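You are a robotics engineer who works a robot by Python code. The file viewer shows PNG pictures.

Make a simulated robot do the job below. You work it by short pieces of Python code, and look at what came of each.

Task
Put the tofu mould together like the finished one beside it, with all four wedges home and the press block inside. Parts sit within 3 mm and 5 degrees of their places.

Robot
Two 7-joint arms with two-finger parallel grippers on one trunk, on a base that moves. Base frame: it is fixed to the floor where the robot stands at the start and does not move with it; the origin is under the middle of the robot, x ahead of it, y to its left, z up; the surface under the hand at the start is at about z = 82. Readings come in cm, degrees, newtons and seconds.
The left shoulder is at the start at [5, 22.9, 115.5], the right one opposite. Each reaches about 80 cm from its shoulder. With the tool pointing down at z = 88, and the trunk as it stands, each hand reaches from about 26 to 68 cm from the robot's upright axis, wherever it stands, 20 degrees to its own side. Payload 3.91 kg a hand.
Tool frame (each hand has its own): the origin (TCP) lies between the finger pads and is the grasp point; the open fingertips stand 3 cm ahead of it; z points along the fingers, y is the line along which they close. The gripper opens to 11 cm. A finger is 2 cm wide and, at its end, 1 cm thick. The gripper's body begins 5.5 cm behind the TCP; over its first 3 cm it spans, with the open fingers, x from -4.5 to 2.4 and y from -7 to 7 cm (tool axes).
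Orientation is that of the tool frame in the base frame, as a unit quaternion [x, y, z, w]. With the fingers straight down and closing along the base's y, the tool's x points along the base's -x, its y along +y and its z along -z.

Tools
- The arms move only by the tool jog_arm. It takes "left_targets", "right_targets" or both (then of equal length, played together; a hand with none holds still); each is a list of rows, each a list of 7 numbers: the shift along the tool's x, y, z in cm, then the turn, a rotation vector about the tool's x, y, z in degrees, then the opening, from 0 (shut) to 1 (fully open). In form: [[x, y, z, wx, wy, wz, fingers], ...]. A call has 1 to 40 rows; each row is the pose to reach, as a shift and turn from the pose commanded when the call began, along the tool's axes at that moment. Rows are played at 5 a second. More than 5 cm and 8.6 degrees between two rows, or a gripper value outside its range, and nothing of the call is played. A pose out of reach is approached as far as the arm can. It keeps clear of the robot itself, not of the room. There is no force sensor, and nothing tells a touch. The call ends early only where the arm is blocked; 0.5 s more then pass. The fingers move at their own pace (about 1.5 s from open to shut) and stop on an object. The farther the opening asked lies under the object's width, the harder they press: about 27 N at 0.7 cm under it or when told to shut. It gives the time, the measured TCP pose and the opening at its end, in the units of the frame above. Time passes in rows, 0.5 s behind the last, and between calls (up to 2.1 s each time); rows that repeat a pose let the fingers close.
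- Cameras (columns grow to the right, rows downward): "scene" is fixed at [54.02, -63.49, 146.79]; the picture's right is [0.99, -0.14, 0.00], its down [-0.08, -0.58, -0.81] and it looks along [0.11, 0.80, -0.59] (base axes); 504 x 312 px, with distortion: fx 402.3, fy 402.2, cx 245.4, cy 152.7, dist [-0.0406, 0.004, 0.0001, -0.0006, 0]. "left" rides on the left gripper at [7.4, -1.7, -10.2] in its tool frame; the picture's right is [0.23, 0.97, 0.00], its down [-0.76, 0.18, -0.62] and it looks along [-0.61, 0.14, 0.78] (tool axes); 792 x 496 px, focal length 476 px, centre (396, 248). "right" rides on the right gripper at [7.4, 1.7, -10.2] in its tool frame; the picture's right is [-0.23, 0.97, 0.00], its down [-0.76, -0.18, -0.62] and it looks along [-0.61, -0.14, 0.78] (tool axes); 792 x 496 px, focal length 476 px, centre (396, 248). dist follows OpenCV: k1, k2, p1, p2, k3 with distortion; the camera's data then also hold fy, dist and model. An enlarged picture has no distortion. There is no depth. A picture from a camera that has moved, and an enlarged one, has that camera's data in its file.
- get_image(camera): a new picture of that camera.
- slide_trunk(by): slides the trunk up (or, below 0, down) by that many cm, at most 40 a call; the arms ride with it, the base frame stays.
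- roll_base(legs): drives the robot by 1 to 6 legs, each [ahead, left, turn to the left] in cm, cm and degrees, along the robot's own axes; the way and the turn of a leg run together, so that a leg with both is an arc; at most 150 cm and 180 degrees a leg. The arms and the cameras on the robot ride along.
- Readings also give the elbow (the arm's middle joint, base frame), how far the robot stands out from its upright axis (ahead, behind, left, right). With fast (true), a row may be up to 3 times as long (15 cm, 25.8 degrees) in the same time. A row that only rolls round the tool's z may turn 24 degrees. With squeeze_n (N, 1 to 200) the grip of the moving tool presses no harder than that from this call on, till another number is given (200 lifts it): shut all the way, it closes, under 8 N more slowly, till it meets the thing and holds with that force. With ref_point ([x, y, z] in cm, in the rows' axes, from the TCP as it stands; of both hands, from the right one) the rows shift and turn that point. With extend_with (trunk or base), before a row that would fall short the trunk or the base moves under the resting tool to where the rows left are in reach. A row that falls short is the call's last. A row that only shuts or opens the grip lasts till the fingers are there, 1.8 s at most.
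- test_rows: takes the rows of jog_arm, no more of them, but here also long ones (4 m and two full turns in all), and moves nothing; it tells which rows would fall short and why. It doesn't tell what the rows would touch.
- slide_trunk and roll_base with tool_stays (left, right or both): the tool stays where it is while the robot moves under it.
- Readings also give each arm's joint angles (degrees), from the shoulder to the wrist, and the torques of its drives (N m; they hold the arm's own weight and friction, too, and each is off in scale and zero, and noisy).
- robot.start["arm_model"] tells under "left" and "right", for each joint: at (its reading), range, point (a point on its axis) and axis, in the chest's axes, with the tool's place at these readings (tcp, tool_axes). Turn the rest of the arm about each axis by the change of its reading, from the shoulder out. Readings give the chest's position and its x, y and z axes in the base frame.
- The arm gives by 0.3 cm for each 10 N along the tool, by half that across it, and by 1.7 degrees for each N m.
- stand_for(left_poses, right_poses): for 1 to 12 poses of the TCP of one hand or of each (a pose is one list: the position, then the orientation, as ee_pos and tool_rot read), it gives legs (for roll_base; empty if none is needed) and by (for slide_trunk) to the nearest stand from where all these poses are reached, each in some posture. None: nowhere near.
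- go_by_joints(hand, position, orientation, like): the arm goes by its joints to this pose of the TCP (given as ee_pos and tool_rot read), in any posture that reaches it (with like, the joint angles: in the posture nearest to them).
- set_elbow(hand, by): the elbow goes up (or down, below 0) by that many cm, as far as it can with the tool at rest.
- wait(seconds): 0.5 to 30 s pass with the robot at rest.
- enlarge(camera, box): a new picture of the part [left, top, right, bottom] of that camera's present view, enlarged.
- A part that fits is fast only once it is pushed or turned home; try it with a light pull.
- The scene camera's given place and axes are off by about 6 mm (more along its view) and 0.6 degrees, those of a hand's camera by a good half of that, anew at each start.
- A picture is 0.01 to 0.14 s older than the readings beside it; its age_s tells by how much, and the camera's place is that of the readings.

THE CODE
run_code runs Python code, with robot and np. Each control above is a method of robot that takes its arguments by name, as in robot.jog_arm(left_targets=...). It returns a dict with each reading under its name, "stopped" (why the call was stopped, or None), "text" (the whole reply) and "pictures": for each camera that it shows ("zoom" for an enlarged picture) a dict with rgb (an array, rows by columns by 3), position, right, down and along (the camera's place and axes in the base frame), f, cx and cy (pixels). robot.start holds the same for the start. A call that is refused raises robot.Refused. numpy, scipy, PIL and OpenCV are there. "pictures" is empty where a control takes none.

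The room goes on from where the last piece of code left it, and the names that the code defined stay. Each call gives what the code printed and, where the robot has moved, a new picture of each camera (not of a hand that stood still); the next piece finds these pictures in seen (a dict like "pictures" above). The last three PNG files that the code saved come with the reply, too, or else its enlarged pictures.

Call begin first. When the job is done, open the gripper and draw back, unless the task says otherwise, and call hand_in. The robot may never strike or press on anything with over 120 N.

Request:
begin()

```text
The code runs in /workdir/runs/start0.
time_s: 0.0
left_ee_pos: [41.24, 24.49, 115.69]
left_tool_rot: [0.0, 1.0, 0.0, -0.001]
left_opening: 11.01
left_joint angles: [-30.5, 136.0, 46.8, 103.0, 128.7, -87.0, 42.0]
left_joint torques: [11.45, 4.15, 5.23, -4.23, -0.03, 0.02, -0.02]
left_elbow: [18.32, 43.64, 134.91]
right_ee_pos: [49.31, -8.21, 112.66]
right_tool_rot: [0.0, 1.0, 0.0, 0.0]
right_opening: 10.99
right_joint angles: [97.4, 19.8, -70.6, 79.6, -86.7, 112.7, -118.3]
right_joint torques: [13.85, -0.04, 5.55, 0.81, 0.05, -0.04, 0.04]
right_elbow: [34.15, -31.58, 119.92]
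trunk travel left (down, up): [-37.5, 12.8]
robot x, y, heading: [-0.28, -0.07, -0.1]
stands out: [53.9, 29.5, 50.8, 38.7]
chest position: [0.0, 0.03, 115.5]
chest axes: [[1.0, 0.0, 0.0], [0.0, 1.0, 0.0], [0.0, 0.0, 1.0]]
at 0 s; pictures: scene, right, left
```

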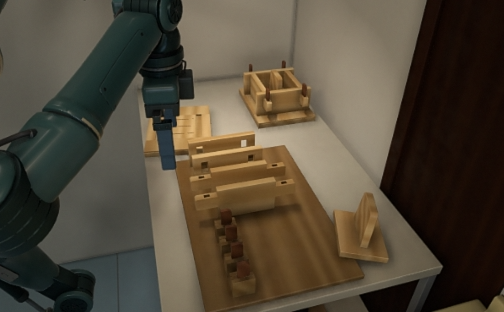

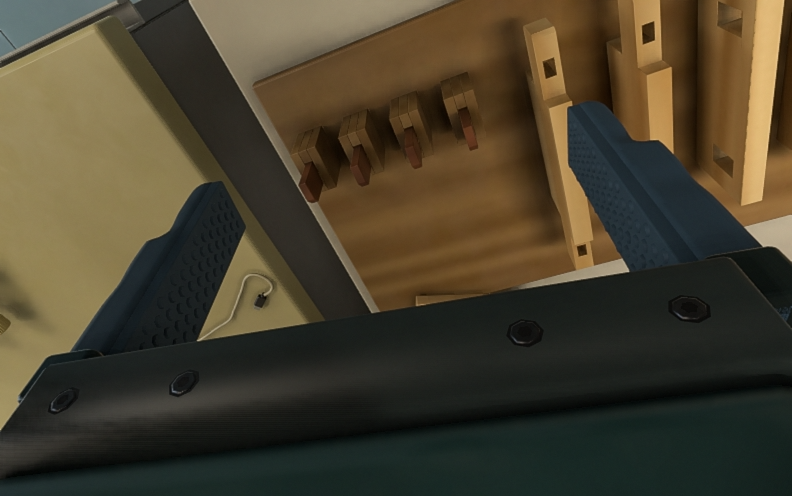

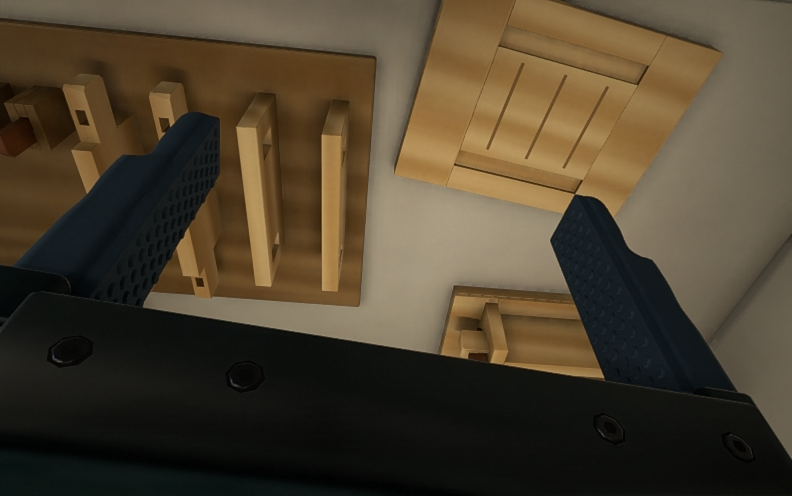

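```python
print(robot.start.keys())
print(robot.start['text'])
print(robot.start['arm_model'])
for k,p in robot.start['pictures'].items():
    print(k,{a:b for a,b in p.items() if a!='rgb'})
robot.enlarge(camera='scene',box=[225,50,335,135])
robot.enlarge(camera='scene',box=[170,120,320,230])
robot.enlarge(camera='scene',box=[200,185,400,305])
```

```text
dict_keys(['stopped', 'text', 'time_s', 'left_ee_pos', 'left_tool_rot', 'left_opening', 'left_joint angles', 'left_joint torques', 'left_elbow', 'right_ee_pos', 'right_tool_rot', 'right_opening', 'right_joint angles', 'right_joint torques', 'right_elbow', 'trunk travel left (down, up)', 'robot x, y, heading', 'stands out', 'chest position', 'chest axes', 'pictures', 'arm_model'])
time_s: 0.0
left_ee_pos: [41.24, 24.49, 115.69]
left_tool_rot: [0.0, 1.0, 0.0, -0.001]
left_opening: 11.01
left_joint angles: [-30.5, 136.0, 46.8, 103.0, 128.7, -87.0, 42.0]
left_joint torques: [11.45, 4.15, 5.23, -4.23, -0.03, 0.02, -0.02]
left_elbow: [18.32, 43.64, 134.91]
right_ee_pos: [49.31, -8.21, 112.66]
right_tool_rot: [0.0, 1.0, 0.0, 0.0]
right_opening: 10.99
right_joint angles: [97.4, 19.8, -70.6, 79.6, -86.7, 112.7, -118.3]
right_joint torques: [13.85, -0.04, 5.55, 0.81, 0.05, -0.04, 0.04]
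right_elbow: [34.15, -31.58, 119.92]
trunk travel left (down, up): [-37.5, 12.8]
robot x, y, heading: [-0.28, -0.07, -0.1]
stands out: [53.9, 29.5, 50.8, 38.7]
chest position: [0.0, 0.03, 115.5]
chest axes: [[1.0, 0.0, 0.0], [0.0, 1.0, 0.0], [0.0, 0.0, 1.0]]
{'left': {'at': [-30.47, 136.03, 46.83, 103.02, 128.68, -86.97, 41.95], 'range': [[-66.0, 170.0], [-23.0, 147.0], [-147.0, 147.0], [2.0, 144.0], [-164.0, 164.0], [-115.0, 115.0], [-172.0, 172.0]], 'point': [[5.0, 16.46, 0.0], [5.0, 22.9, 0.0], [8.39, 29.36, 5.77], [18.01, 43.37, 19.41], [26.23, 38.08, 20.15], [41.37, 24.46, 19.08], [41.37, 24.46, 13.58]], 'axis': [[0.0, -1.0, 0.0], [0.8619, 0.0, -0.5071], [-0.3649, -0.6943, -0.6203], [0.3877, 0.4924, -0.7793], [-0.7425, 0.6678, 0.0526], [-0.6688, -0.7435, -0.0004], [-0.0004, -0.0002, 1.0]], 'slides': [False, False, False, False, False, False, False], 'tcp': [41.38, 24.46, 0.08], 'tool_axes': [[-1.0, 0.0003, -0.0004], [0.0003, 1.0, 0.0002], [0.0004, 0.0002, -1.0]]}, 'right': {'at': [97.42, 19.79, -70.63, 79.64, -86.71, 112.69, -118.29], 'range': [[-66.0, 170.0], [-23.0, 147.0], [-147.0, 147.0], [2.0, 144.0], [-164.0, 164.0], [-115.0, 115.0], [-172.0, 172.0]], 'point': [[5.0, -16.46, 0.0], [5.0, -22.9, 0.0], [13.68, -26.05, 1.13], [34.47, -31.62, 4.51], [40.41, -24.81, 8.32], [49.33, -8.24, 16.19], [49.33, -8.24, 10.69]], 'axis': [[0.0, -1.0, 0.0], [0.1291, 0.0, -0.9916], [0.933, -0.3387, 0.1215], [-0.2332, -0.312, 0.921], [0.4373, 0.8123, 0.3859], [-0.8805, 0.474, 0.0], [0.0001, 0.0002, -1.0]], 'slides': [False, False, False, False, False, False, False], 'tcp': [49.33, -8.23, -2.81], 'tool_axes': [[-1.0, 0.0, -0.0001], [0.0, 1.0, 0.0002], [0.0001, 0.0002, -1.0]]}}
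scene {'position': array([ 54.02, -63.49, 146.79]), 'right': array([ 0.9908, -0.1353,  0.    ]), 'down': array([-0.0794, -0.5815, -0.8096]), 'along': array([ 0.1096,  0.8022, -0.5869]), 'f': 402.3, 'cx': 245.4, 'cy': 152.7, 'fy': 402.2, 'dist': array([-0.0406,  0.004 ,  0.0001, -0.0006,  0.    ]), 'model': 'radial', 'age_s': 0.054}
right {'position': array([ 41.85,  -6.46, 122.86]), 'right': array([2.283e-01, 9.735e-01, 8.000e-04]), 'down': array([ 0.7604, -0.1788,  0.6244]), 'along': array([ 0.6081, -0.142 , -0.781 ]), 'f': 475.8, 'cx': 396.0, 'cy': 248.0, 'age_s': 0.033}
left {'position': array([ 33.76,  22.69, 125.66]), 'right': array([-2.283e-01,  9.736e-01, -5.000e-04]), 'down': array([0.7608, 0.1788, 0.6239]), 'along': array([ 0.6075,  0.1421, -0.7816]), 'f': 475.8, 'cx': 396.0, 'cy': 248.0, 'age_s': 0.028}
at 0 s; pictures: 002_zoom.png, 003_zoom.png, 004_zoom.png
```

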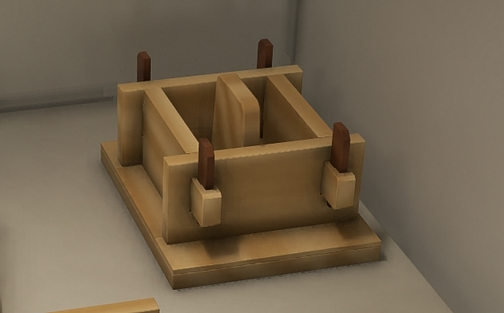

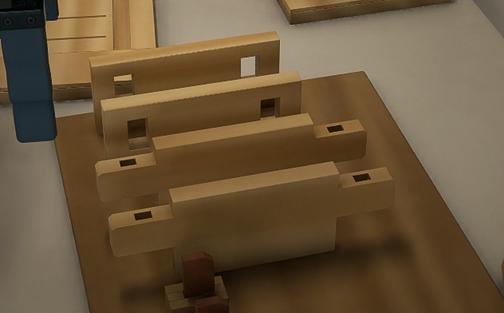

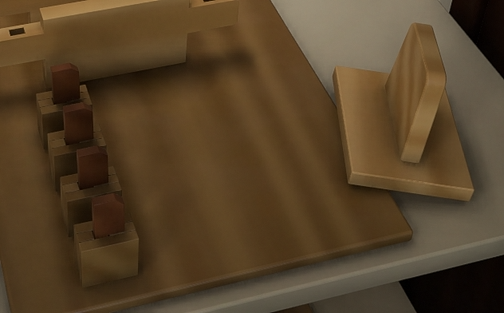

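```python
import numpy as np, cv2
from scipy.spatial.transform import Rotation as Rot
from PIL import Image
np.set_printoptions(precision=2,suppress=True,linewidth=160)
ST=dict(robot.start)
def upd(r):
    for k,v in r.items():
        if k not in('pictures',): ST[k]=v
    return r
def ray(p,u,v):
    x=(u-p['cx'])/p['f']; y=(v-p['cy'])/p.get('fy',p['f'])
    if p.get('dist') is not None and np.any(p['dist']):
        K=np.array([[p['f'],0,p['cx']],[0,p.get('fy',p['f']),p['cy']],[0,0,1]])
        x,y=cv2.undistortPoints(np.array([[[u,v]]],float),K,np.array(p['dist']))[0,0]
    d=np.array(p['along'])+x*np.array(p['right'])+y*np.array(p['down'])
    return np.array(p['position']),d/np.linalg.norm(d)
def hit(p,u,v,z):
    o,d=ray(p,u,v); return o+d*(z-o[2])/d[2]
def proj(p,P):
    P=np.atleast_2d(P)-np.array(p['position'])
    x=P@p['right']/(P@p['along']); y=P@p['down']/(P@p['along'])
    if p.get('dist') is not None and np.any(p['dist']):
        k1,k2,p1,p2,k3=p['dist']; r2=x*x+y*y; s=1+k1*r2+k2*r2*r2
        x,y=x*s+2*p1*x*y+p2*(r2+2*x*x), y*s+p1*(r2+2*y*y)+2*p2*x*y
    return np.stack([p['cx']+p['f']*x,p['cy']+p.get('fy',p['f'])*y],1)
def tri(obs):
    A=np.zeros((3,3));b=np.zeros(3);rs=[]
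    for p,u,v in obs:
        o,d=ray(p,u,v); M=np.eye(3)-np.outer(d,d);A+=M;b+=M@o;rs.append((o,M))
    X=np.linalg.solve(A,b)
    return X,np.array([np.linalg.norm(M@(X-o)) for o,M in rs])
P0=robot.start['pictures']
# board corners
print(tri([(P0['scene'],284,145),(P0['left'],360,305)]))
print(tri([(P0['scene'],206,315),(P0['right'],253,84)]))
print(tri([(P0['scene'],252,131),(P0['left'],322,291)]))
print(tri([(P0['scene'],188,139),(P0['left'],321,135)]))
for n,(u,v) in dict(b1=(442,0),b2=(722,52),b3=(395,175),m=(455,286)).items(): print(n,hit(P0['left'],u,v,84))
for n,(u,v) in dict(t1=(442,268),t2=(240,90),t3=(258,127),t4=(315,119),p1=(340,257),p2=(388,262),p3=(334,215),t5=(292,72),t6=(140,92)).items(): print(n,hit(P0['scene'],u,v,82))
robot.enlarge(camera='left',box=[380,0,740,225])
robot.enlarge(camera='left',box=[40,60,440,310])
robot.enlarge(camera='right',box=[270,10,690,273])
```

```text
(array([77.82, 28.13, 81.7 ]), array([0.35, 0.35]))
(array([ 52.96, -22.03,  81.5 ]), array([0.41, 0.41]))
(array([67.74, 22.91, 90.61]), array([0.32, 0.32]))
(array([51.1 , 20.67, 90.84]), array([0., 0.]))
b1 [40.87 28.07 84.  ]
b2 [39.28 52.18 84.  ]
b3 [57.09 28.04 84.  ]
m [70.19 38.46 84.  ]
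t1 [ 99.53 -18.87  82.  ]
t2 [69.31 62.38 82.  ]
t3 [71.66 37.62 82.  ]
t4 [89.98 39.83 82.  ]
p1 [ 80.26 -13.26  82.  ]
p2 [ 89.44 -15.87  82.  ]
p3 [82.77 -1.5  82.  ]
t5 [90.79 74.54 82.  ]
t6 [34.65 65.71 82.  ]
at 0 s; pictures: 005_zoom.png, 006_zoom.png, 007_zoom.png
```

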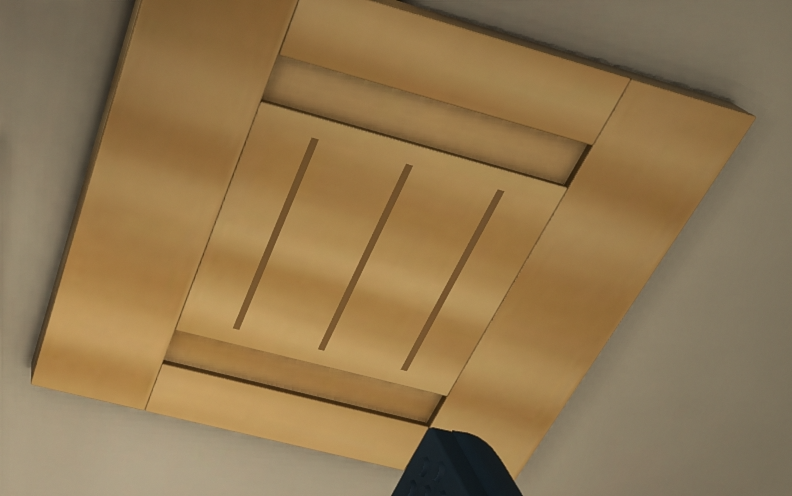

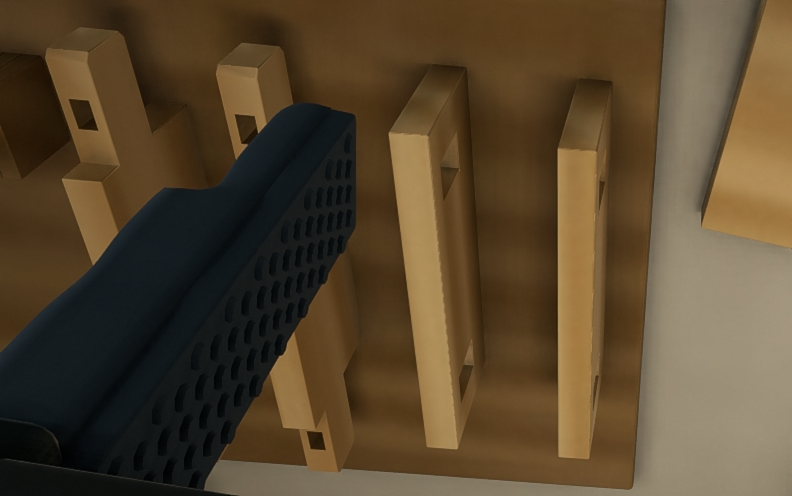

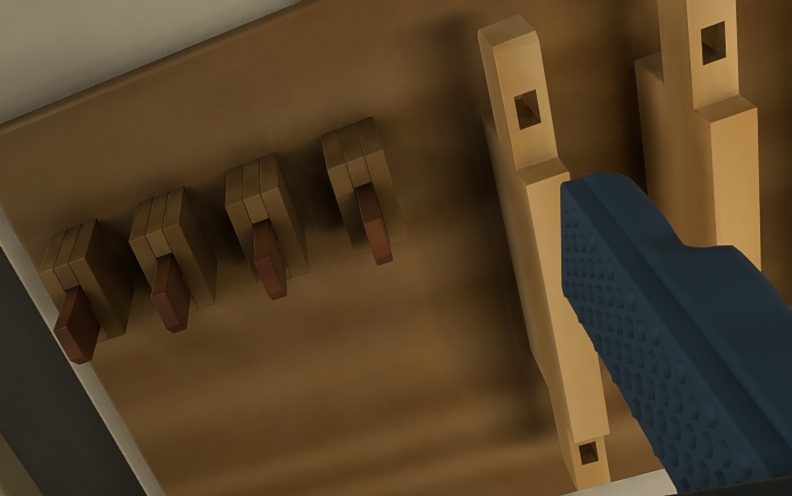

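```python
import pickle,time
CMD={h:[np.array(ST[h+'_ee_pos'],float),Rot.from_quat([0,1,0,0])] for h in('left','right')}
for h in CMD:
    CMD[h][0]=(CMD[h][0]+np.array(ST['arm_model'][h]['tcp'])+[0,0,115.5])/2
OPEN={'left':1.0,'right':1.0}
DOWN=Rot.from_quat([0,1,0,0])
def Rd(yaw=0,pitch=0,roll=0):
    # yaw about world z; pitch>0 : fingers lean forward (away from the camera side); roll about the forward axis
    return Rot.from_euler('z',yaw,degrees=True)*Rot.from_euler('x',roll,degrees=True)*Rot.from_euler('y',-pitch,degrees=True)*DOWN
def meas(h): return np.array(ST[h+'_ee_pos'],float),Rot.from_quat(ST[h+'_tool_rot'])
def mkrows(h,wps,step=3.0,astep=7.0):
    p0,R0=CMD[h]; rows=[]; p,R=p0,R0; op=OPEN[h]
    for w in wps:
        q=np.array(w[0],float) if w[0] is not None else p
        S=w[1] if len(w)>1 and w[1] is not None else R
        o=w[2] if len(w)>2 and w[2] is not None else op
        st=w[3] if len(w)>3 else step
        rv=(R.inv()*S).as_rotvec()
        n=max(1,int(np.ceil(max(np.linalg.norm(q-p)/st,np.degrees(np.linalg.norm(rv))/astep)-1e-6)))
        for i in range(1,n+1):
            t=i/n; pi=p+(q-p)*t; Ri=R*Rot.from_rotvec(rv*t)
            rows.append([*R0.inv().apply(pi-p0),*np.degrees((R0.inv()*Ri).as_rotvec()),float(o)])
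        p,R,op=q,S,o
    return [[float(x) for x in r] for r in rows],p,R,op
LOG=[]
def show(h):
    p,R=meas(h)
    print(h,'t',ST['time_s'],'pos',p,'err',p-CMD[h][0],'rot err',np.degrees((R*CMD[h][1].inv()).as_rotvec()),'open',ST[h+'_opening'],'elb',ST[h+'_elbow'],'J',ST[h+'_joint angles'],'chest',ST['chest position'][2])
def go(h,*wps,step=3.0,astep=7.0,quiet=False,**kw):
    rows,p,R,op=mkrows(h,wps,step,astep)
    assert len(rows)<=40,len(rows)
    r=upd(robot.jog_arm(**{h+'_targets':rows},**kw))
    CMD[h]=[p,R];OPEN[h]=op
    LOG.append((h,p.copy(),R,meas(h),ST[h+'_joint angles'],ST[h+'_joint torques']))
    if not quiet: show(h)
    if r['stopped']:
        print('STOPPED',r['stopped']); print(r['text']); CMD[h]=list(meas(h)); raise RuntimeError('stopped')
    return r
def test(h,*wps):
    rows,p,R,op=mkrows(h,wps,10,25)
    r=robot.test_rows(**{h+'_targets':rows}); print(r['text']); return r
PIC={}
def snap(h,name):
    r=robot.get_image(camera=h); p=r['pictures'][h]; 
    if h!='scene': p['tcp']=meas(h); p['cmd']=(CMD[h][0].copy(),CMD[h][1]); p['hand']=h
    PIC[name]=p; return p
def zoom(h,box,name):
    r=robot.enlarge(camera=h,box=[int(b) for b in box]); p=r['pictures']['zoom']
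    if h!='scene': p['tcp']=meas(h); p['cmd']=(CMD[h][0].copy(),CMD[h][1]); p['hand']=h
    PIC[name]=p; return p
def save(img,name): Image.fromarray(np.asarray(img).astype(np.uint8)).save(name+'.png')
snap('left','L0');snap('right','R0');snap('scene','S0')
test('left',([60,42,112],Rd(0,10)))
r=go('left',([50,40,112],Rd(0,0)))
print(r['text'])
snap('left','L1')
```

```text
every row is in reach
left t 1.9 pos [ 50.1   39.89 111.78] err [ 0.1  -0.11 -0.22] rot err [0.   0.23 0.  ] open 11.01 elb [20.5, 45.32, 130.51] J [-42.0, 131.4, 40.6, 75.8, 120.9, -88.9, 13.5] chest 115.5
time_s: 1.9
left_ee_pos: [50.1, 39.89, 111.78]
left_tool_rot: [0.0, 1.0, 0.0, -0.002]
left_opening: 11.01
left_joint angles: [-42.0, 131.4, 40.6, 75.8, 120.9, -88.9, 13.5]
left_joint torques: [14.5, 5.9, 5.31, -3.46, -0.09, 0.13, -0.05]
left_elbow: [20.5, 45.32, 130.51]
right_ee_pos: [49.31, -8.22, 112.66]
right_tool_rot: [0.0, 1.0, 0.0, 0.0]
right_opening: 10.99
right_joint angles: [97.4, 19.8, -70.6, 79.7, -86.7, 112.7, -118.3]
right_joint torques: [14.27, -0.44, 6.5, 0.08, 0.03, -0.05, 0.01]
right_elbow: [34.15, -31.58, 119.92]
left joints allow a turn about the tool's z of: [190.0, -170.0]
trunk travel left (down, up): [-37.5, 12.8]
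robot x, y, heading: [-0.28, -0.07, -0.1]
stands out: [54.6, 29.5, 52.3, 38.7]
chest position: [0.0, 0.03, 115.5]
chest axes: [[1.0, 0.0, 0.0], [0.0, 1.0, 0.0], [0.0, 0.0, 1.0]]
at 2 s; pictures: scene, left
```

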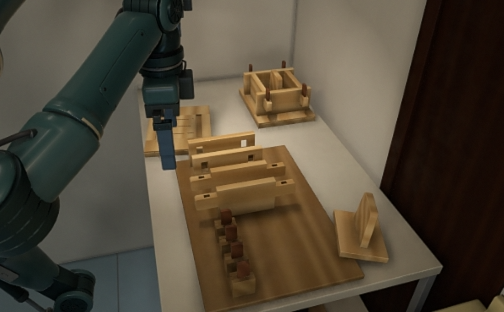

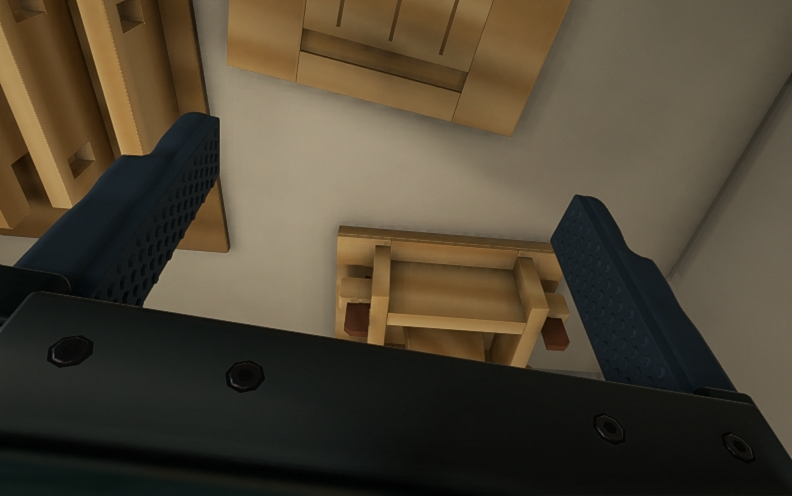

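```python
test('left',([67,46,108],Rd(0,15)))
r=go('left',([67,46,108],Rd(0,15)))
snap('left','L2')
```

```text
left hand would fall short: row 2 (row 2: joint 1, 2 at its end (1 is at the shoulder); short by 4.1 cm and 3.0 degrees; no clear posture reaches the last pose from here; it does with the base 10.0 cm ahead and 0.0 to the left; it does with the tool turned by [20.0, -21.0, 5.0] degrees about the base axes; with extend_with the robot looks for a place from which the rows are in reach)
left t 3.6 pos [ 63.3   44.53 108.87] err [-3.7  -1.47  0.87] rot err [ 0.03  3.07 -0.23] open 11.01 elb [30.28, 38.59, 124.97] J [-66.6, 146.8, 48.0, 31.3, 125.9, -81.0, -8.6] chest 115.5
at 4 s; pictures: scene, left
```

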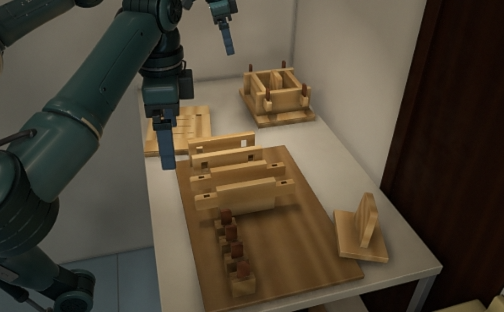

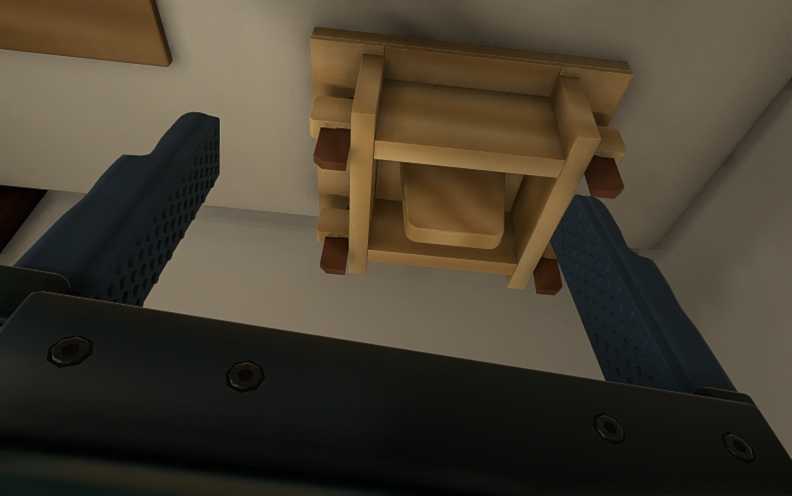

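```python
print(r['text'])
CMD['left']=list(meas('left'))
zoom('left',[290,10,650,310],'L2a')
zoom('left',[300,80,420,190],'L2b')
zoom('left',[530,100,660,210],'L2c')
```

```text
time_s: 3.6
left_ee_pos: [63.3, 44.53, 108.87]
left_tool_rot: [0.002, 0.995, 0.0, 0.104]
left_opening: 11.01
left_joint angles: [-66.6, 146.8, 48.0, 31.3, 125.9, -81.0, -8.6]
left_joint torques: [18.86, 3.11, 3.14, -3.44, -0.04, 0.35, 0.03]
left_elbow: [30.28, 38.59, 124.97]
left hand out of reach, approached as far as the arm can: row 6 (row 6: joint 1, 2 at its end (1 is at the shoulder); short by 1.3 cm and 1.0 degrees)
right_ee_pos: [49.28, -8.22, 112.68]
right_tool_rot: [0.0, 1.0, 0.0, 0.0]
right_opening: 10.99
right_joint angles: [97.4, 19.8, -70.6, 79.7, -86.7, 112.7, -118.3]
right_joint torques: [13.68, 0.3, 5.99, 0.42, 0.03, 0.01, 0.06]
right_elbow: [34.15, -31.58, 119.92]
left joints allow a turn about the tool's z of: [160.0, -180.0]
trunk travel left (down, up): [-37.5, 12.8]
robot x, y, heading: [-0.28, -0.07, -0.1]
stands out: [66.5, 29.5, 51.6, 38.7]
chest position: [-0.03, 0.03, 115.5]
chest axes: [[1.0, 0.0, 0.0003], [0.0, 1.0, 0.0], [-0.0003, 0.0, 1.0]]
at 4 s; pictures: 019_zoom.png, 020_zoom.png, 021_zoom.png
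```

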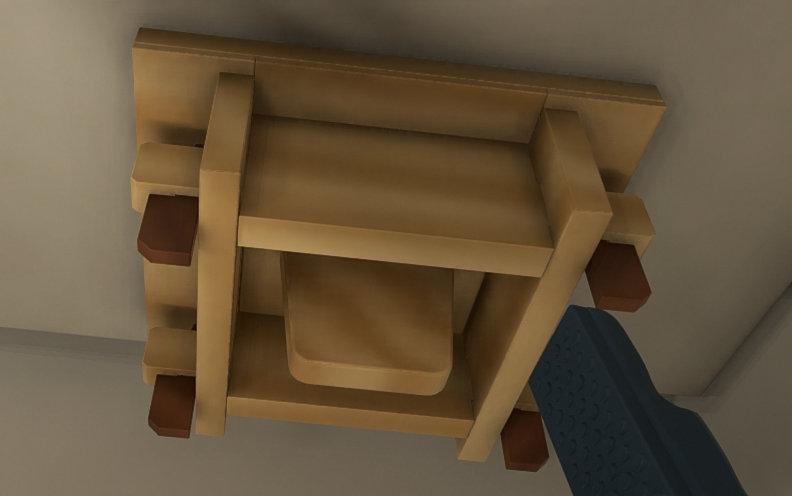

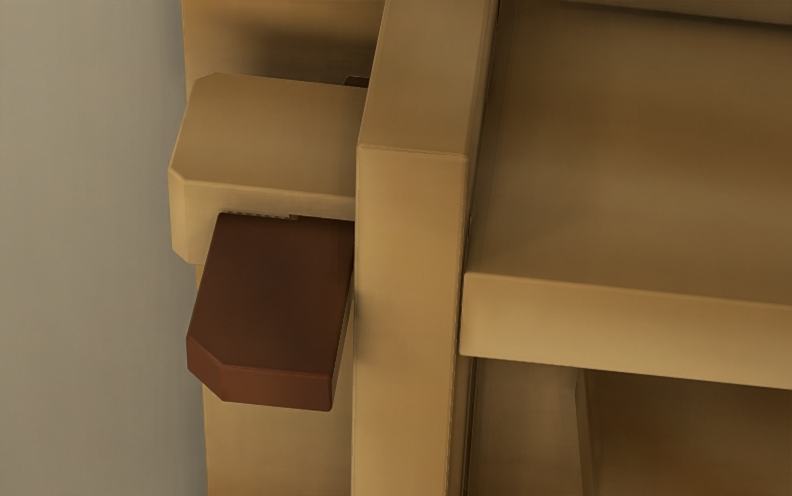

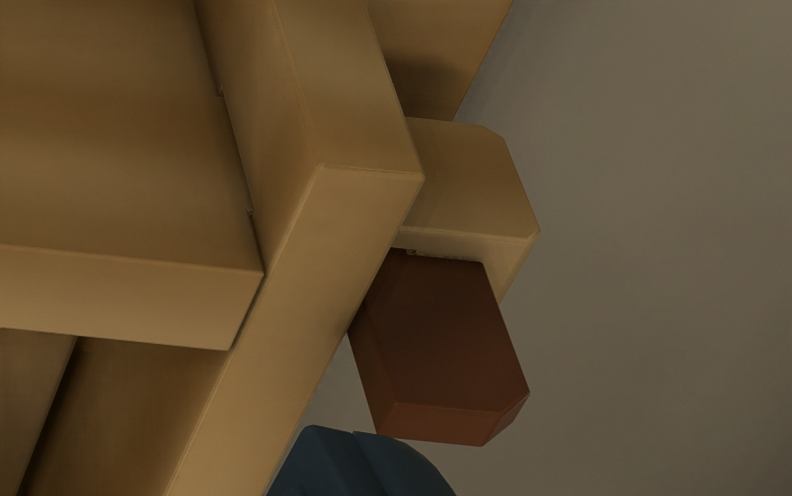

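```python
S=PIC['S0']
print('wall-floor',hit(S,95,257,0),hit(S,150,248,0))
print('table near edge',hit(S,139,92,81.5),hit(S,148,200,81.5),hit(S,160,305,81.5))
print('table right edge',hit(S,300,310,81.5),hit(S,441,267,81.5),hit(S,292,72,81.5))
AM=robot.start['arm_model']
def fk(h,q,chest=None,full=False):
    m=AM[h]; R=np.eye(3); t=np.zeros(3); pts=[];axs=[]
    for i in range(7):
        a=np.array(m['axis'][i]);a=a/np.linalg.norm(a);p=np.array(m['point'][i])
        pts.append(R@p+t);axs.append(R@a)
        Ri=Rot.from_rotvec(a*np.radians(q[i]-m['at'][i])).as_matrix()
        t=R@(p-Ri@p)+t; R=R@Ri
    P=R@np.array(m['tcp'])+t; RT=R@np.array(m['tool_axes']).T
    if chest is None: c=np.array(ST['chest position']);C=np.array(ST['chest axes']).T
    else: c=np.array(chest[:3]);C=Rot.from_euler('z',chest[3],degrees=True).as_matrix()
    if full: return C@P+c,Rot.from_matrix(C@RT),np.array(pts)@C.T+c,np.array(axs)@C.T
    return C@P+c,Rot.from_matrix(C@RT)
from scipy.optimize import least_squares
def iks(h,p,R,chest=None,n=30,seed=0,q0=None):
    rg=np.array(AM[h]['range']);rng=np.random.default_rng(seed);out=[]
    mid=rg.mean(1);hw=(rg[:,1]-rg[:,0])/2
    for k in range(n):
        q=np.array(q0,float) if (q0 is not None and k==0) else mid+hw*rng.uniform(-.8,.8,7)
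        for it in range(80):
            P,RR,pts,axs=fk(h,q,chest,True)
            e=np.r_[np.array(p)-P,(R*RR.inv()).as_rotvec()*20]
            J=np.vstack([np.cross(axs,P-pts).T,axs.T*20])
            Jp=J.T@np.linalg.inv(J@J.T+np.eye(6)*1.0)
            g=-((q-mid)/hw)**5*0.15
            N=np.eye(7)-np.linalg.pinv(J)@J
            dq=np.degrees(Jp@e+N@g); dq*=min(1,15/np.abs(dq).max())
            q=np.clip(q+dq,rg[:,0],rg[:,1])
        if np.linalg.norm(e)<0.15:
            mg=np.min(np.minimum(q-rg[:,0],rg[:,1]-q))
            if not any(np.abs(q-o[1]).max()<12 for o in out): out.append((mg,q,pts[3]))
    return sorted(out,key=lambda x:-x[0])
for h,p,R,rd,q,tq in LOG: print(fk(h,q)[0]-rd[0],np.degrees((fk(h,q)[1]*rd[1].inv()).as_rotvec()))
for yaw in (0,90,-90):
    print('yaw',yaw)
    for o in iks('left',[49,40,92],Rd(yaw),n=14): print(round(o[0]),o[1].round(),o[2].round())
```

```text
wall-floor [ 1.74 65.41  0.  ] [26.68 67.58  0.  ]
table near edge [34.15 66.75 81.5 ] [40.6   9.85 81.5 ] [ 44.37 -19.08  81.5 ]
table right edge [ 69.44 -23.51  81.5 ] [ 99.81 -18.27  81.5 ] [91.07 75.6  81.5 ]
[-0.08  0.07  0.09] [-0.08 -0.15  0.02]
[0.04 0.06 0.04] [-0.1  -0.02  0.06]
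yaw 0
30 [ 84.  63. -89.  86.  87. -85.  23.] [ 21.  50. 114.]
24 [ 70.  62. -70.  86.  81. -91.  22.] [ 20.  49. 111.]
15 [  81.   63.  -86.   86.  -94.   86. -157.] [ 21.  50. 113.]
9 [-57. 130.  29.  86. 117. -60.  17.] [ 23.  46. 125.]
3 [ 94. -20. 103.  86. -94. -78. -65.] [ 35.  14. 117.]
yaw 90
32 [ 87.  63. -94.  86. -91.  83. -67.] [ 21.  50. 115.]
28 [ 78.  63. -82.  86. -95.  87. -67.] [ 21.  50. 113.]
11 [ 110.  -12.  127.   86.   65.   61. -150.] [ 34.  18. 125.]
5 [  68.  -18.   67.   86.  113.  103. -151.] [ 33.  15. 105.]
4 [ 97. -19. 108.  86. -98. -75.  25.] [ 35.  15. 118.]
yaw -90
32 [ 87.  63. -94.  86. -91.  83. 113.] [ 21.  50. 115.]
27 [ 77.  63. -80.  86.  84. -88. -68.] [ 21.  50. 112.]
26 [ 75.  63. -77.  86. -97.  89. 112.] [ 21.  50. 112.]
12 [-54. 134.  22.  86. -57.  56. 104.] [ 24.  45. 127.]
6 [ 103.  -17.  117.   86. -105.  -69. -153.] [ 35.  16. 121.]
4 [ 95. -19. 106.  86.  84.  77.  25.] [ 35.  14. 118.]
2 [  85.  -21.   91.   86.  -85.  -87. -155.] [ 35.  14. 113.]
at 4 s; pictures: none, as the robot has not moved
```

```python
def go(h,*wps,step=3.0,astep=7.0,quiet=False,**kw):
    rows,p,R,op=mkrows(h,wps,step,astep)
    assert len(rows)<=40,len(rows)
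    if kw.pop('check',True):
        t=robot.test_rows(**{h+'_targets':rows})
        if 'every row is in reach' not in t['text']:
            print(t['text']); raise RuntimeError('would fall short')
    r=upd(robot.jog_arm(**{h+'_targets':rows},**kw))
    CMD[h]=[p,R];OPEN[h]=op
    LOG.append((h,p.copy(),R,meas(h),ST[h+'_joint angles'],ST[h+'_joint torques']))
    if not quiet: show(h)
    if r['stopped'] or 'out of reach' in r['text'] or 'blocked' in r['text']:
        print('STOPPED',r['stopped']); print(r['text']); CMD[h]=list(meas(h)); raise RuntimeError('stopped')
    return r
r=go('left',([38,36,116],Rd(0,0)))
snap('left','L3')
sol=iks('left',[38,36,116],Rd(0),n=6,q0=[84,63,-89,86,87,-85,23])
for o in sol: print(round(o[0]),o[1].round(),o[2].round())
```

```text
left t 6.1 pos [ 37.98  36.31 116.12] err [-0.02  0.31  0.12] rot err [-0.11 -0.11  0.23] open 11.01 elb [11.28, 49.62, 130.01] J [-18.5, 118.2, 37.5, 104.4, 120.2, -97.8, 30.4] chest 115.5
3 [ 128.   70.  -98.  105.  110. -112.   38.] [ 15.  51. 123.]
at 6 s; pictures: scene, left
```

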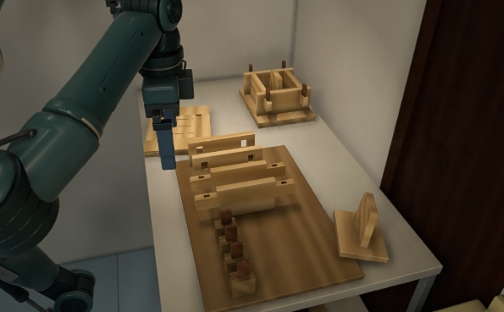

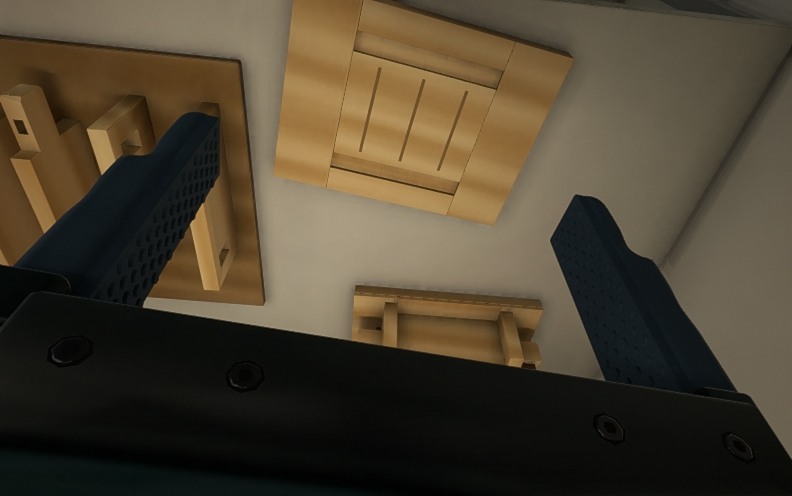

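```python
def gbj(h,p,R,like=None):
    kw={} if like is None else dict(like=[float(x) for x in like])
    r=upd(robot.go_by_joints(hand=h,position=[float(x) for x in p],orientation=[float(x) for x in R.as_quat()],**kw))
    CMD[h]=[np.array(p,float),R]; show(h)
    if r['stopped']: print(r['text'])
    return r
sol=iks('left',[40,30,109],Rd(0),n=4,q0=[100,63,-89,100,87,-95,23])
for o in sol: print(round(o[0]),o[1].round(),o[2].round())
r=gbj('left',[40,30,109],Rd(0),like=[112,58,-95,105,100,-103,40])
print(r['text'])
snap('left','L4');
```

```text
14 [ 115.   65.  -97.  111.  106. -101.   47.] [ 19.  50. 122.]
left t 10.7 pos [ 39.99  30.08 108.96] err [-0.01  0.08 -0.04] rot err [0.   0.11 0.23] open 11.01 elb [19.08, 50.34, 120.09] J [106.3, 65.1, -86.6, 111.1, 103.3, -104.5, 48.1] chest 115.81
time_s: 10.7
left_ee_pos: [39.99, 30.08, 108.96]
left_tool_rot: [-0.002, 1.0, 0.0, -0.001]
left_opening: 11.01
left_joint angles: [106.3, 65.1, -86.6, 111.1, 103.3, -104.5, 48.1]
left_joint torques: [11.65, -2.33, 6.12, -0.94, -0.08, -0.05, 0.02]
left_elbow: [19.08, 50.34, 120.09]
right_ee_pos: [49.31, -8.2, 112.66]
right_tool_rot: [0.0, 1.0, 0.0, 0.0]
right_opening: 10.99
right_joint angles: [96.1, 19.6, -69.2, 80.0, -88.1, 113.5, -118.2]
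right_joint torques: [14.07, 0.65, 5.31, 0.63, -0.02, -0.02, 0.03]
right_elbow: [34.5, -31.7, 119.67]
trunk travel left (down, up): [-37.5, 12.8]
robot x, y, heading: [-0.28, -0.07, -0.1]
stands out: [53.9, 29.5, 56.5, 38.6]
chest position: [-0.0, 0.02, 115.81]
chest axes: [[1.0, 0.0, -0.0001], [0.0, 1.0, 0.0], [0.0001, 0.0, 1.0]]
at 11 s; pictures: scene, left
```

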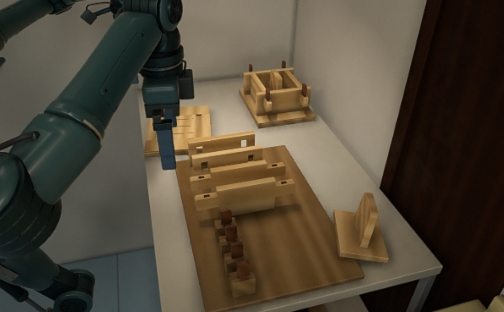

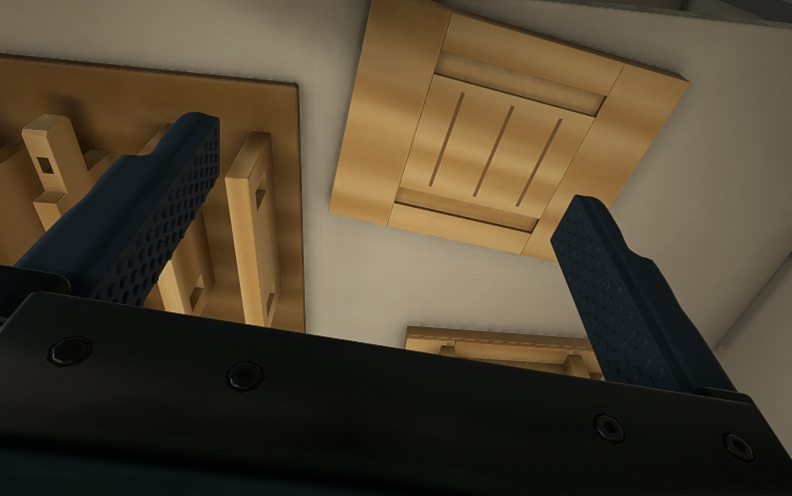

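```python
C=np.array([49,40,0.])
def viewpose(c,yaw,back,z,pitch=0,side=0):
    d=Rot.from_euler('z',yaw,degrees=True)
    return np.array([c[0],c[1],z])+d.apply([-back,side,0]),Rd(yaw,pitch)
ims=[]
for i,(yaw,back,z,pitch) in enumerate([(0,12,104,0),(0,2,103,-15),(45,10,104,0),(90,11,104,0),(90,4,103,-12),(135,7,104,-5)]):
    try:
        go('left',viewpose(C,yaw,back,z,pitch)); robot.wait(seconds=0.5)
        upd(robot.wait(seconds=0.5))
        ims.append(snap('left','B%d'%i)['rgb'])
    except RuntimeError as e: print(i,e)
def mosaic(ims,cols=2,s=1.0):
    ims=[cv2.resize(np.asarray(i),None,fx=s,fy=s,interpolation=cv2.INTER_AREA) if s!=1 else np.asarray(i) for i in ims]
    H=max(i.shape[0] for i in ims);W=max(i.shape[1] for i in ims);rows=(len(ims)+cols-1)//cols
    M=np.zeros((H*rows,W*cols,3),np.uint8)
    for k,i in enumerate(ims): M[(k//cols)*H:(k//cols)*H+i.shape[0],(k%cols)*W:(k%cols)*W+i.shape[1]]=i
    return M
save(mosaic(ims),'m')
```

```text
left t 12.0 pos [ 36.95  39.95 103.95] err [-0.05 -0.05 -0.05] rot err [0.   0.11 0.23] open 11.01 elb [10.65, 53.71, 117.19] J [100.3, 82.7, -87.4, 113.0, 96.4, -101.4, 31.2] chest 115.81
left t 14.2 pos [ 47.18  39.7  103.12] err [ 0.18 -0.3   0.12] rot err [0.01 0.29 0.11] open 11.01 elb [23.12, 47.68, 118.78] J [100.5, 57.3, -95.6, 76.8, 100.1, -108.7, 20.6] chest 115.76
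left t 17.0 pos [ 41.95  32.63 104.03] err [ 0.02 -0.3   0.03] rot err [-0.02 -0.26  0.18] open 11.01 elb [17.95, 50.7, 118.57] J [102.2, 67.8, -91.2, 108.5, 97.4, -97.7, 86.3] chest 115.77
left t 19.8 pos [ 48.98  29.06 104.16] err [-0.02  0.06  0.16] rot err [ 0.24 -0.08  0.08] open 11.01 elb [25.2, 46.37, 120.24] J [103.9, 52.9, -95.8, 92.5, 98.4, -95.1, 129.5] chest 115.42
left t 21.8 pos [ 49.08  35.97 103.02] err [ 0.08 -0.03  0.02] rot err [-0.18 -0.2  -0.31] open 11.01 elb [20.46, 49.74, 117.9] J [99.4, 63.1, -92.1, 85.5, 105.0, -91.8, 113.2] chest 115.43
left t 24.7 pos [ 54.    35.08 104.14] err [0.05 0.03 0.14] rot err [-0.21 -0.12 -0.07] open 11.01 elb [24.69, 46.89, 119.38] J [101.6, 53.4, -94.9, 77.4, 97.6, -90.9, 159.1] chest 115.74
at 26 s; pictures: scene, left, m.png
```

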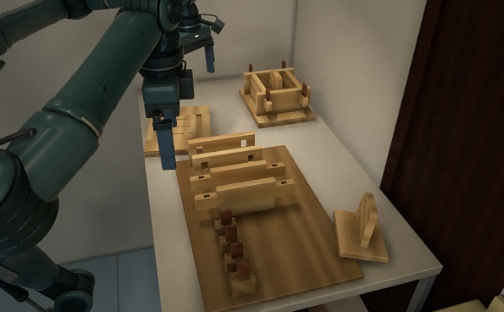

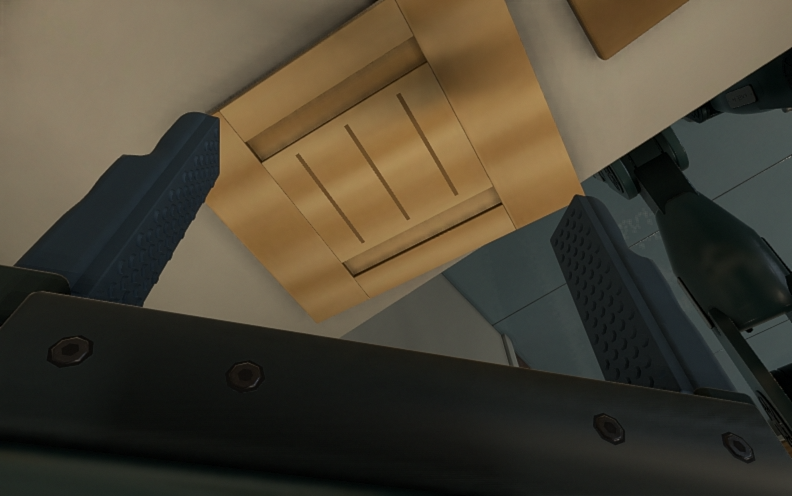

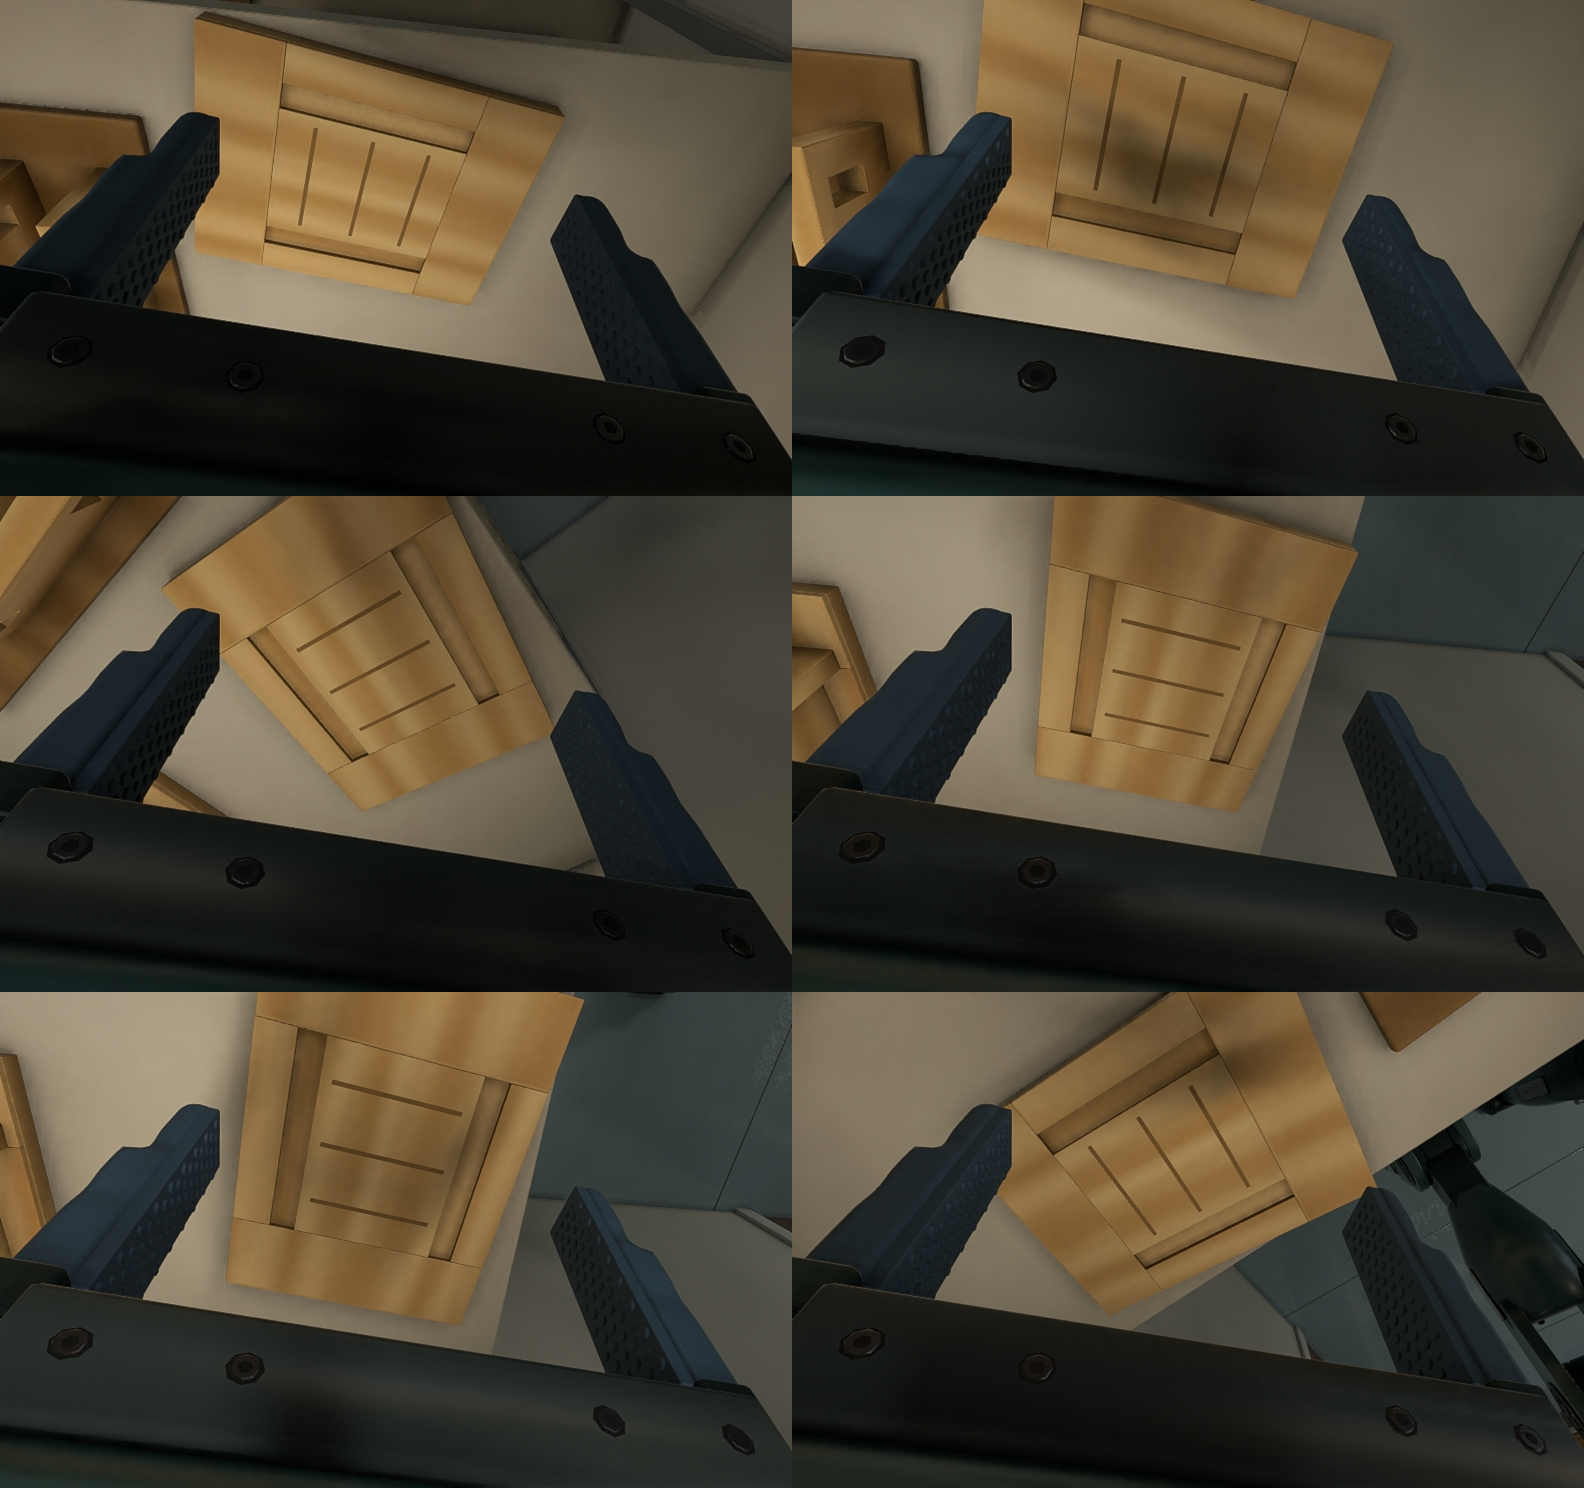

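```python
go('left',viewpose(C,60,10,106,0),viewpose(C,-45,10,104,0)); upd(robot.wait(seconds=0.5)); snap('left','B6')
go('left',viewpose(C,-80,4,103,-12)); upd(robot.wait(seconds=0.5)); snap('left','B7')
print(tri([(PIC['B0'],315,128),(PIC['B3'],1240-792,648-496),(PIC['B1'],1119-792,60),(PIC['B4'],461,1113-992)]))
print(tri([(PIC['B0'],399,246),(PIC['B3'],1105-792,715-496),(PIC['B1'],1212-792,215),(PIC['B4'],311,1200-992)]))
def rect(p,z,x0,x1,y0,y1,s=20):
    xs=np.arange(x0,x1,1/s);ys=np.arange(y1,y0,-1/s)
    X,Y=np.meshgrid(xs,ys);uv=proj(p,np.c_[X.ravel(),Y.ravel(),np.full(X.size,z)]).astype(np.float32)
    return cv2.remap(np.ascontiguousarray(p['rgb']),uv[:,0].reshape(X.shape)-0.5,uv[:,1].reshape(X.shape)-0.5,cv2.INTER_CUBIC)
save(mosaic([rect(PIC['B%d'%i],83.5,38,60,26,54,18) for i in range(8)],4),'m')
```

```text
left hand would fall short: row 26 (row 26: joint 7 at its end (1 is at the shoulder); short by 0.4 cm and 157.0 degrees; another posture of the arm reaches the last pose; with extend_with the robot looks for a place from which the rows are in reach)
Traceback (most recent call last):
  File "code10", line 2, in <module>
    go('left',viewpose(C,60,10,106,0),viewpose(C,-45,10,104,0)); upd(robot.wait(seconds=0.5)); snap('left','B6')
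    ~~^^^^^^^^^^^^^^^^^^^^^^^^^^^^^^^^^^^^^^^^^^^^^^^^^^^^^^^^^
  File "code7", line 8, in go
    print(t['text']); raise RuntimeError('would fall short')
                      ^^^^^^^^^^^^^^^^^^^^^^^^^^^^^^^^^^^^^^
RuntimeError: would fall short
at 26 s; pictures: scene
```

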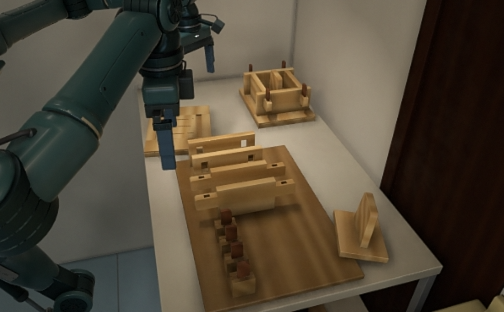

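```python
go('left',viewpose(C,45,10,106,0));go('left',viewpose(C,-45,10,104,0)); upd(robot.wait(seconds=0.5)); snap('left','B6')
go('left',viewpose(C,-80,4,103,-12)); upd(robot.wait(seconds=0.5)); snap('left','B7')
print(tri([(PIC['B0'],315,128),(PIC['B3'],1240-792,648-496),(PIC['B1'],1119-792,60),(PIC['B4'],461,1113-992)]))
print(tri([(PIC['B0'],399,246),(PIC['B3'],1105-792,715-496),(PIC['B1'],1212-792,215),(PIC['B4'],311,1200-992)]))
def rect(p,z,x0,x1,y0,y1,s=20):
    xs=np.arange(x0,x1,1/s);ys=np.arange(y1,y0,-1/s)
    X,Y=np.meshgrid(xs,ys);uv=proj(p,np.c_[X.ravel(),Y.ravel(),np.full(X.size,z)]).astype(np.float32)
    return cv2.remap(np.ascontiguousarray(p['rgb']),uv[:,0].reshape(X.shape)-0.5,uv[:,1].reshape(X.shape)-0.5,cv2.INTER_CUBIC)
save(mosaic([rect(PIC['B%d'%i],83.5,38,60,26,54,18) for i in range(8)],4),'m')
```

```text
left t 28.7 pos [ 41.98  32.97 106.01] err [0.05 0.04 0.01] rot err [0.   0.   0.18] open 11.01 elb [18.47, 50.67, 119.29] J [106.2, 67.1, -92.3, 107.1, 99.9, -100.2, 85.9] chest 115.58
left t 31.7 pos [ 41.78  47.11 103.76] err [-0.15  0.04 -0.24] rot err [-0.02  0.26 -0.18] open 11.01 elb [12.79, 52.82, 117.08] J [104.1, 78.4, -92.8, 93.2, 93.6, -101.0, -30.1] chest 115.34
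left t 33.9 pos [ 48.26  43.89 102.91] err [-0.05 -0.05 -0.09] rot err [ 0.08 -0.21 -0.15] open 11.01 elb [20.42, 49.45, 118.73] J [101.4, 63.1, -95.2, 85.8, 84.3, -101.6, -58.9] chest 115.55
(array([43.85, 35.92, 84.33]), array([0.31, 0.37, 0.31, 0.24]))
(array([52.22, 43.71, 84.35]), array([0.32, 0.34, 0.28, 0.26]))
at 34 s; pictures: scene, left, m.png
```

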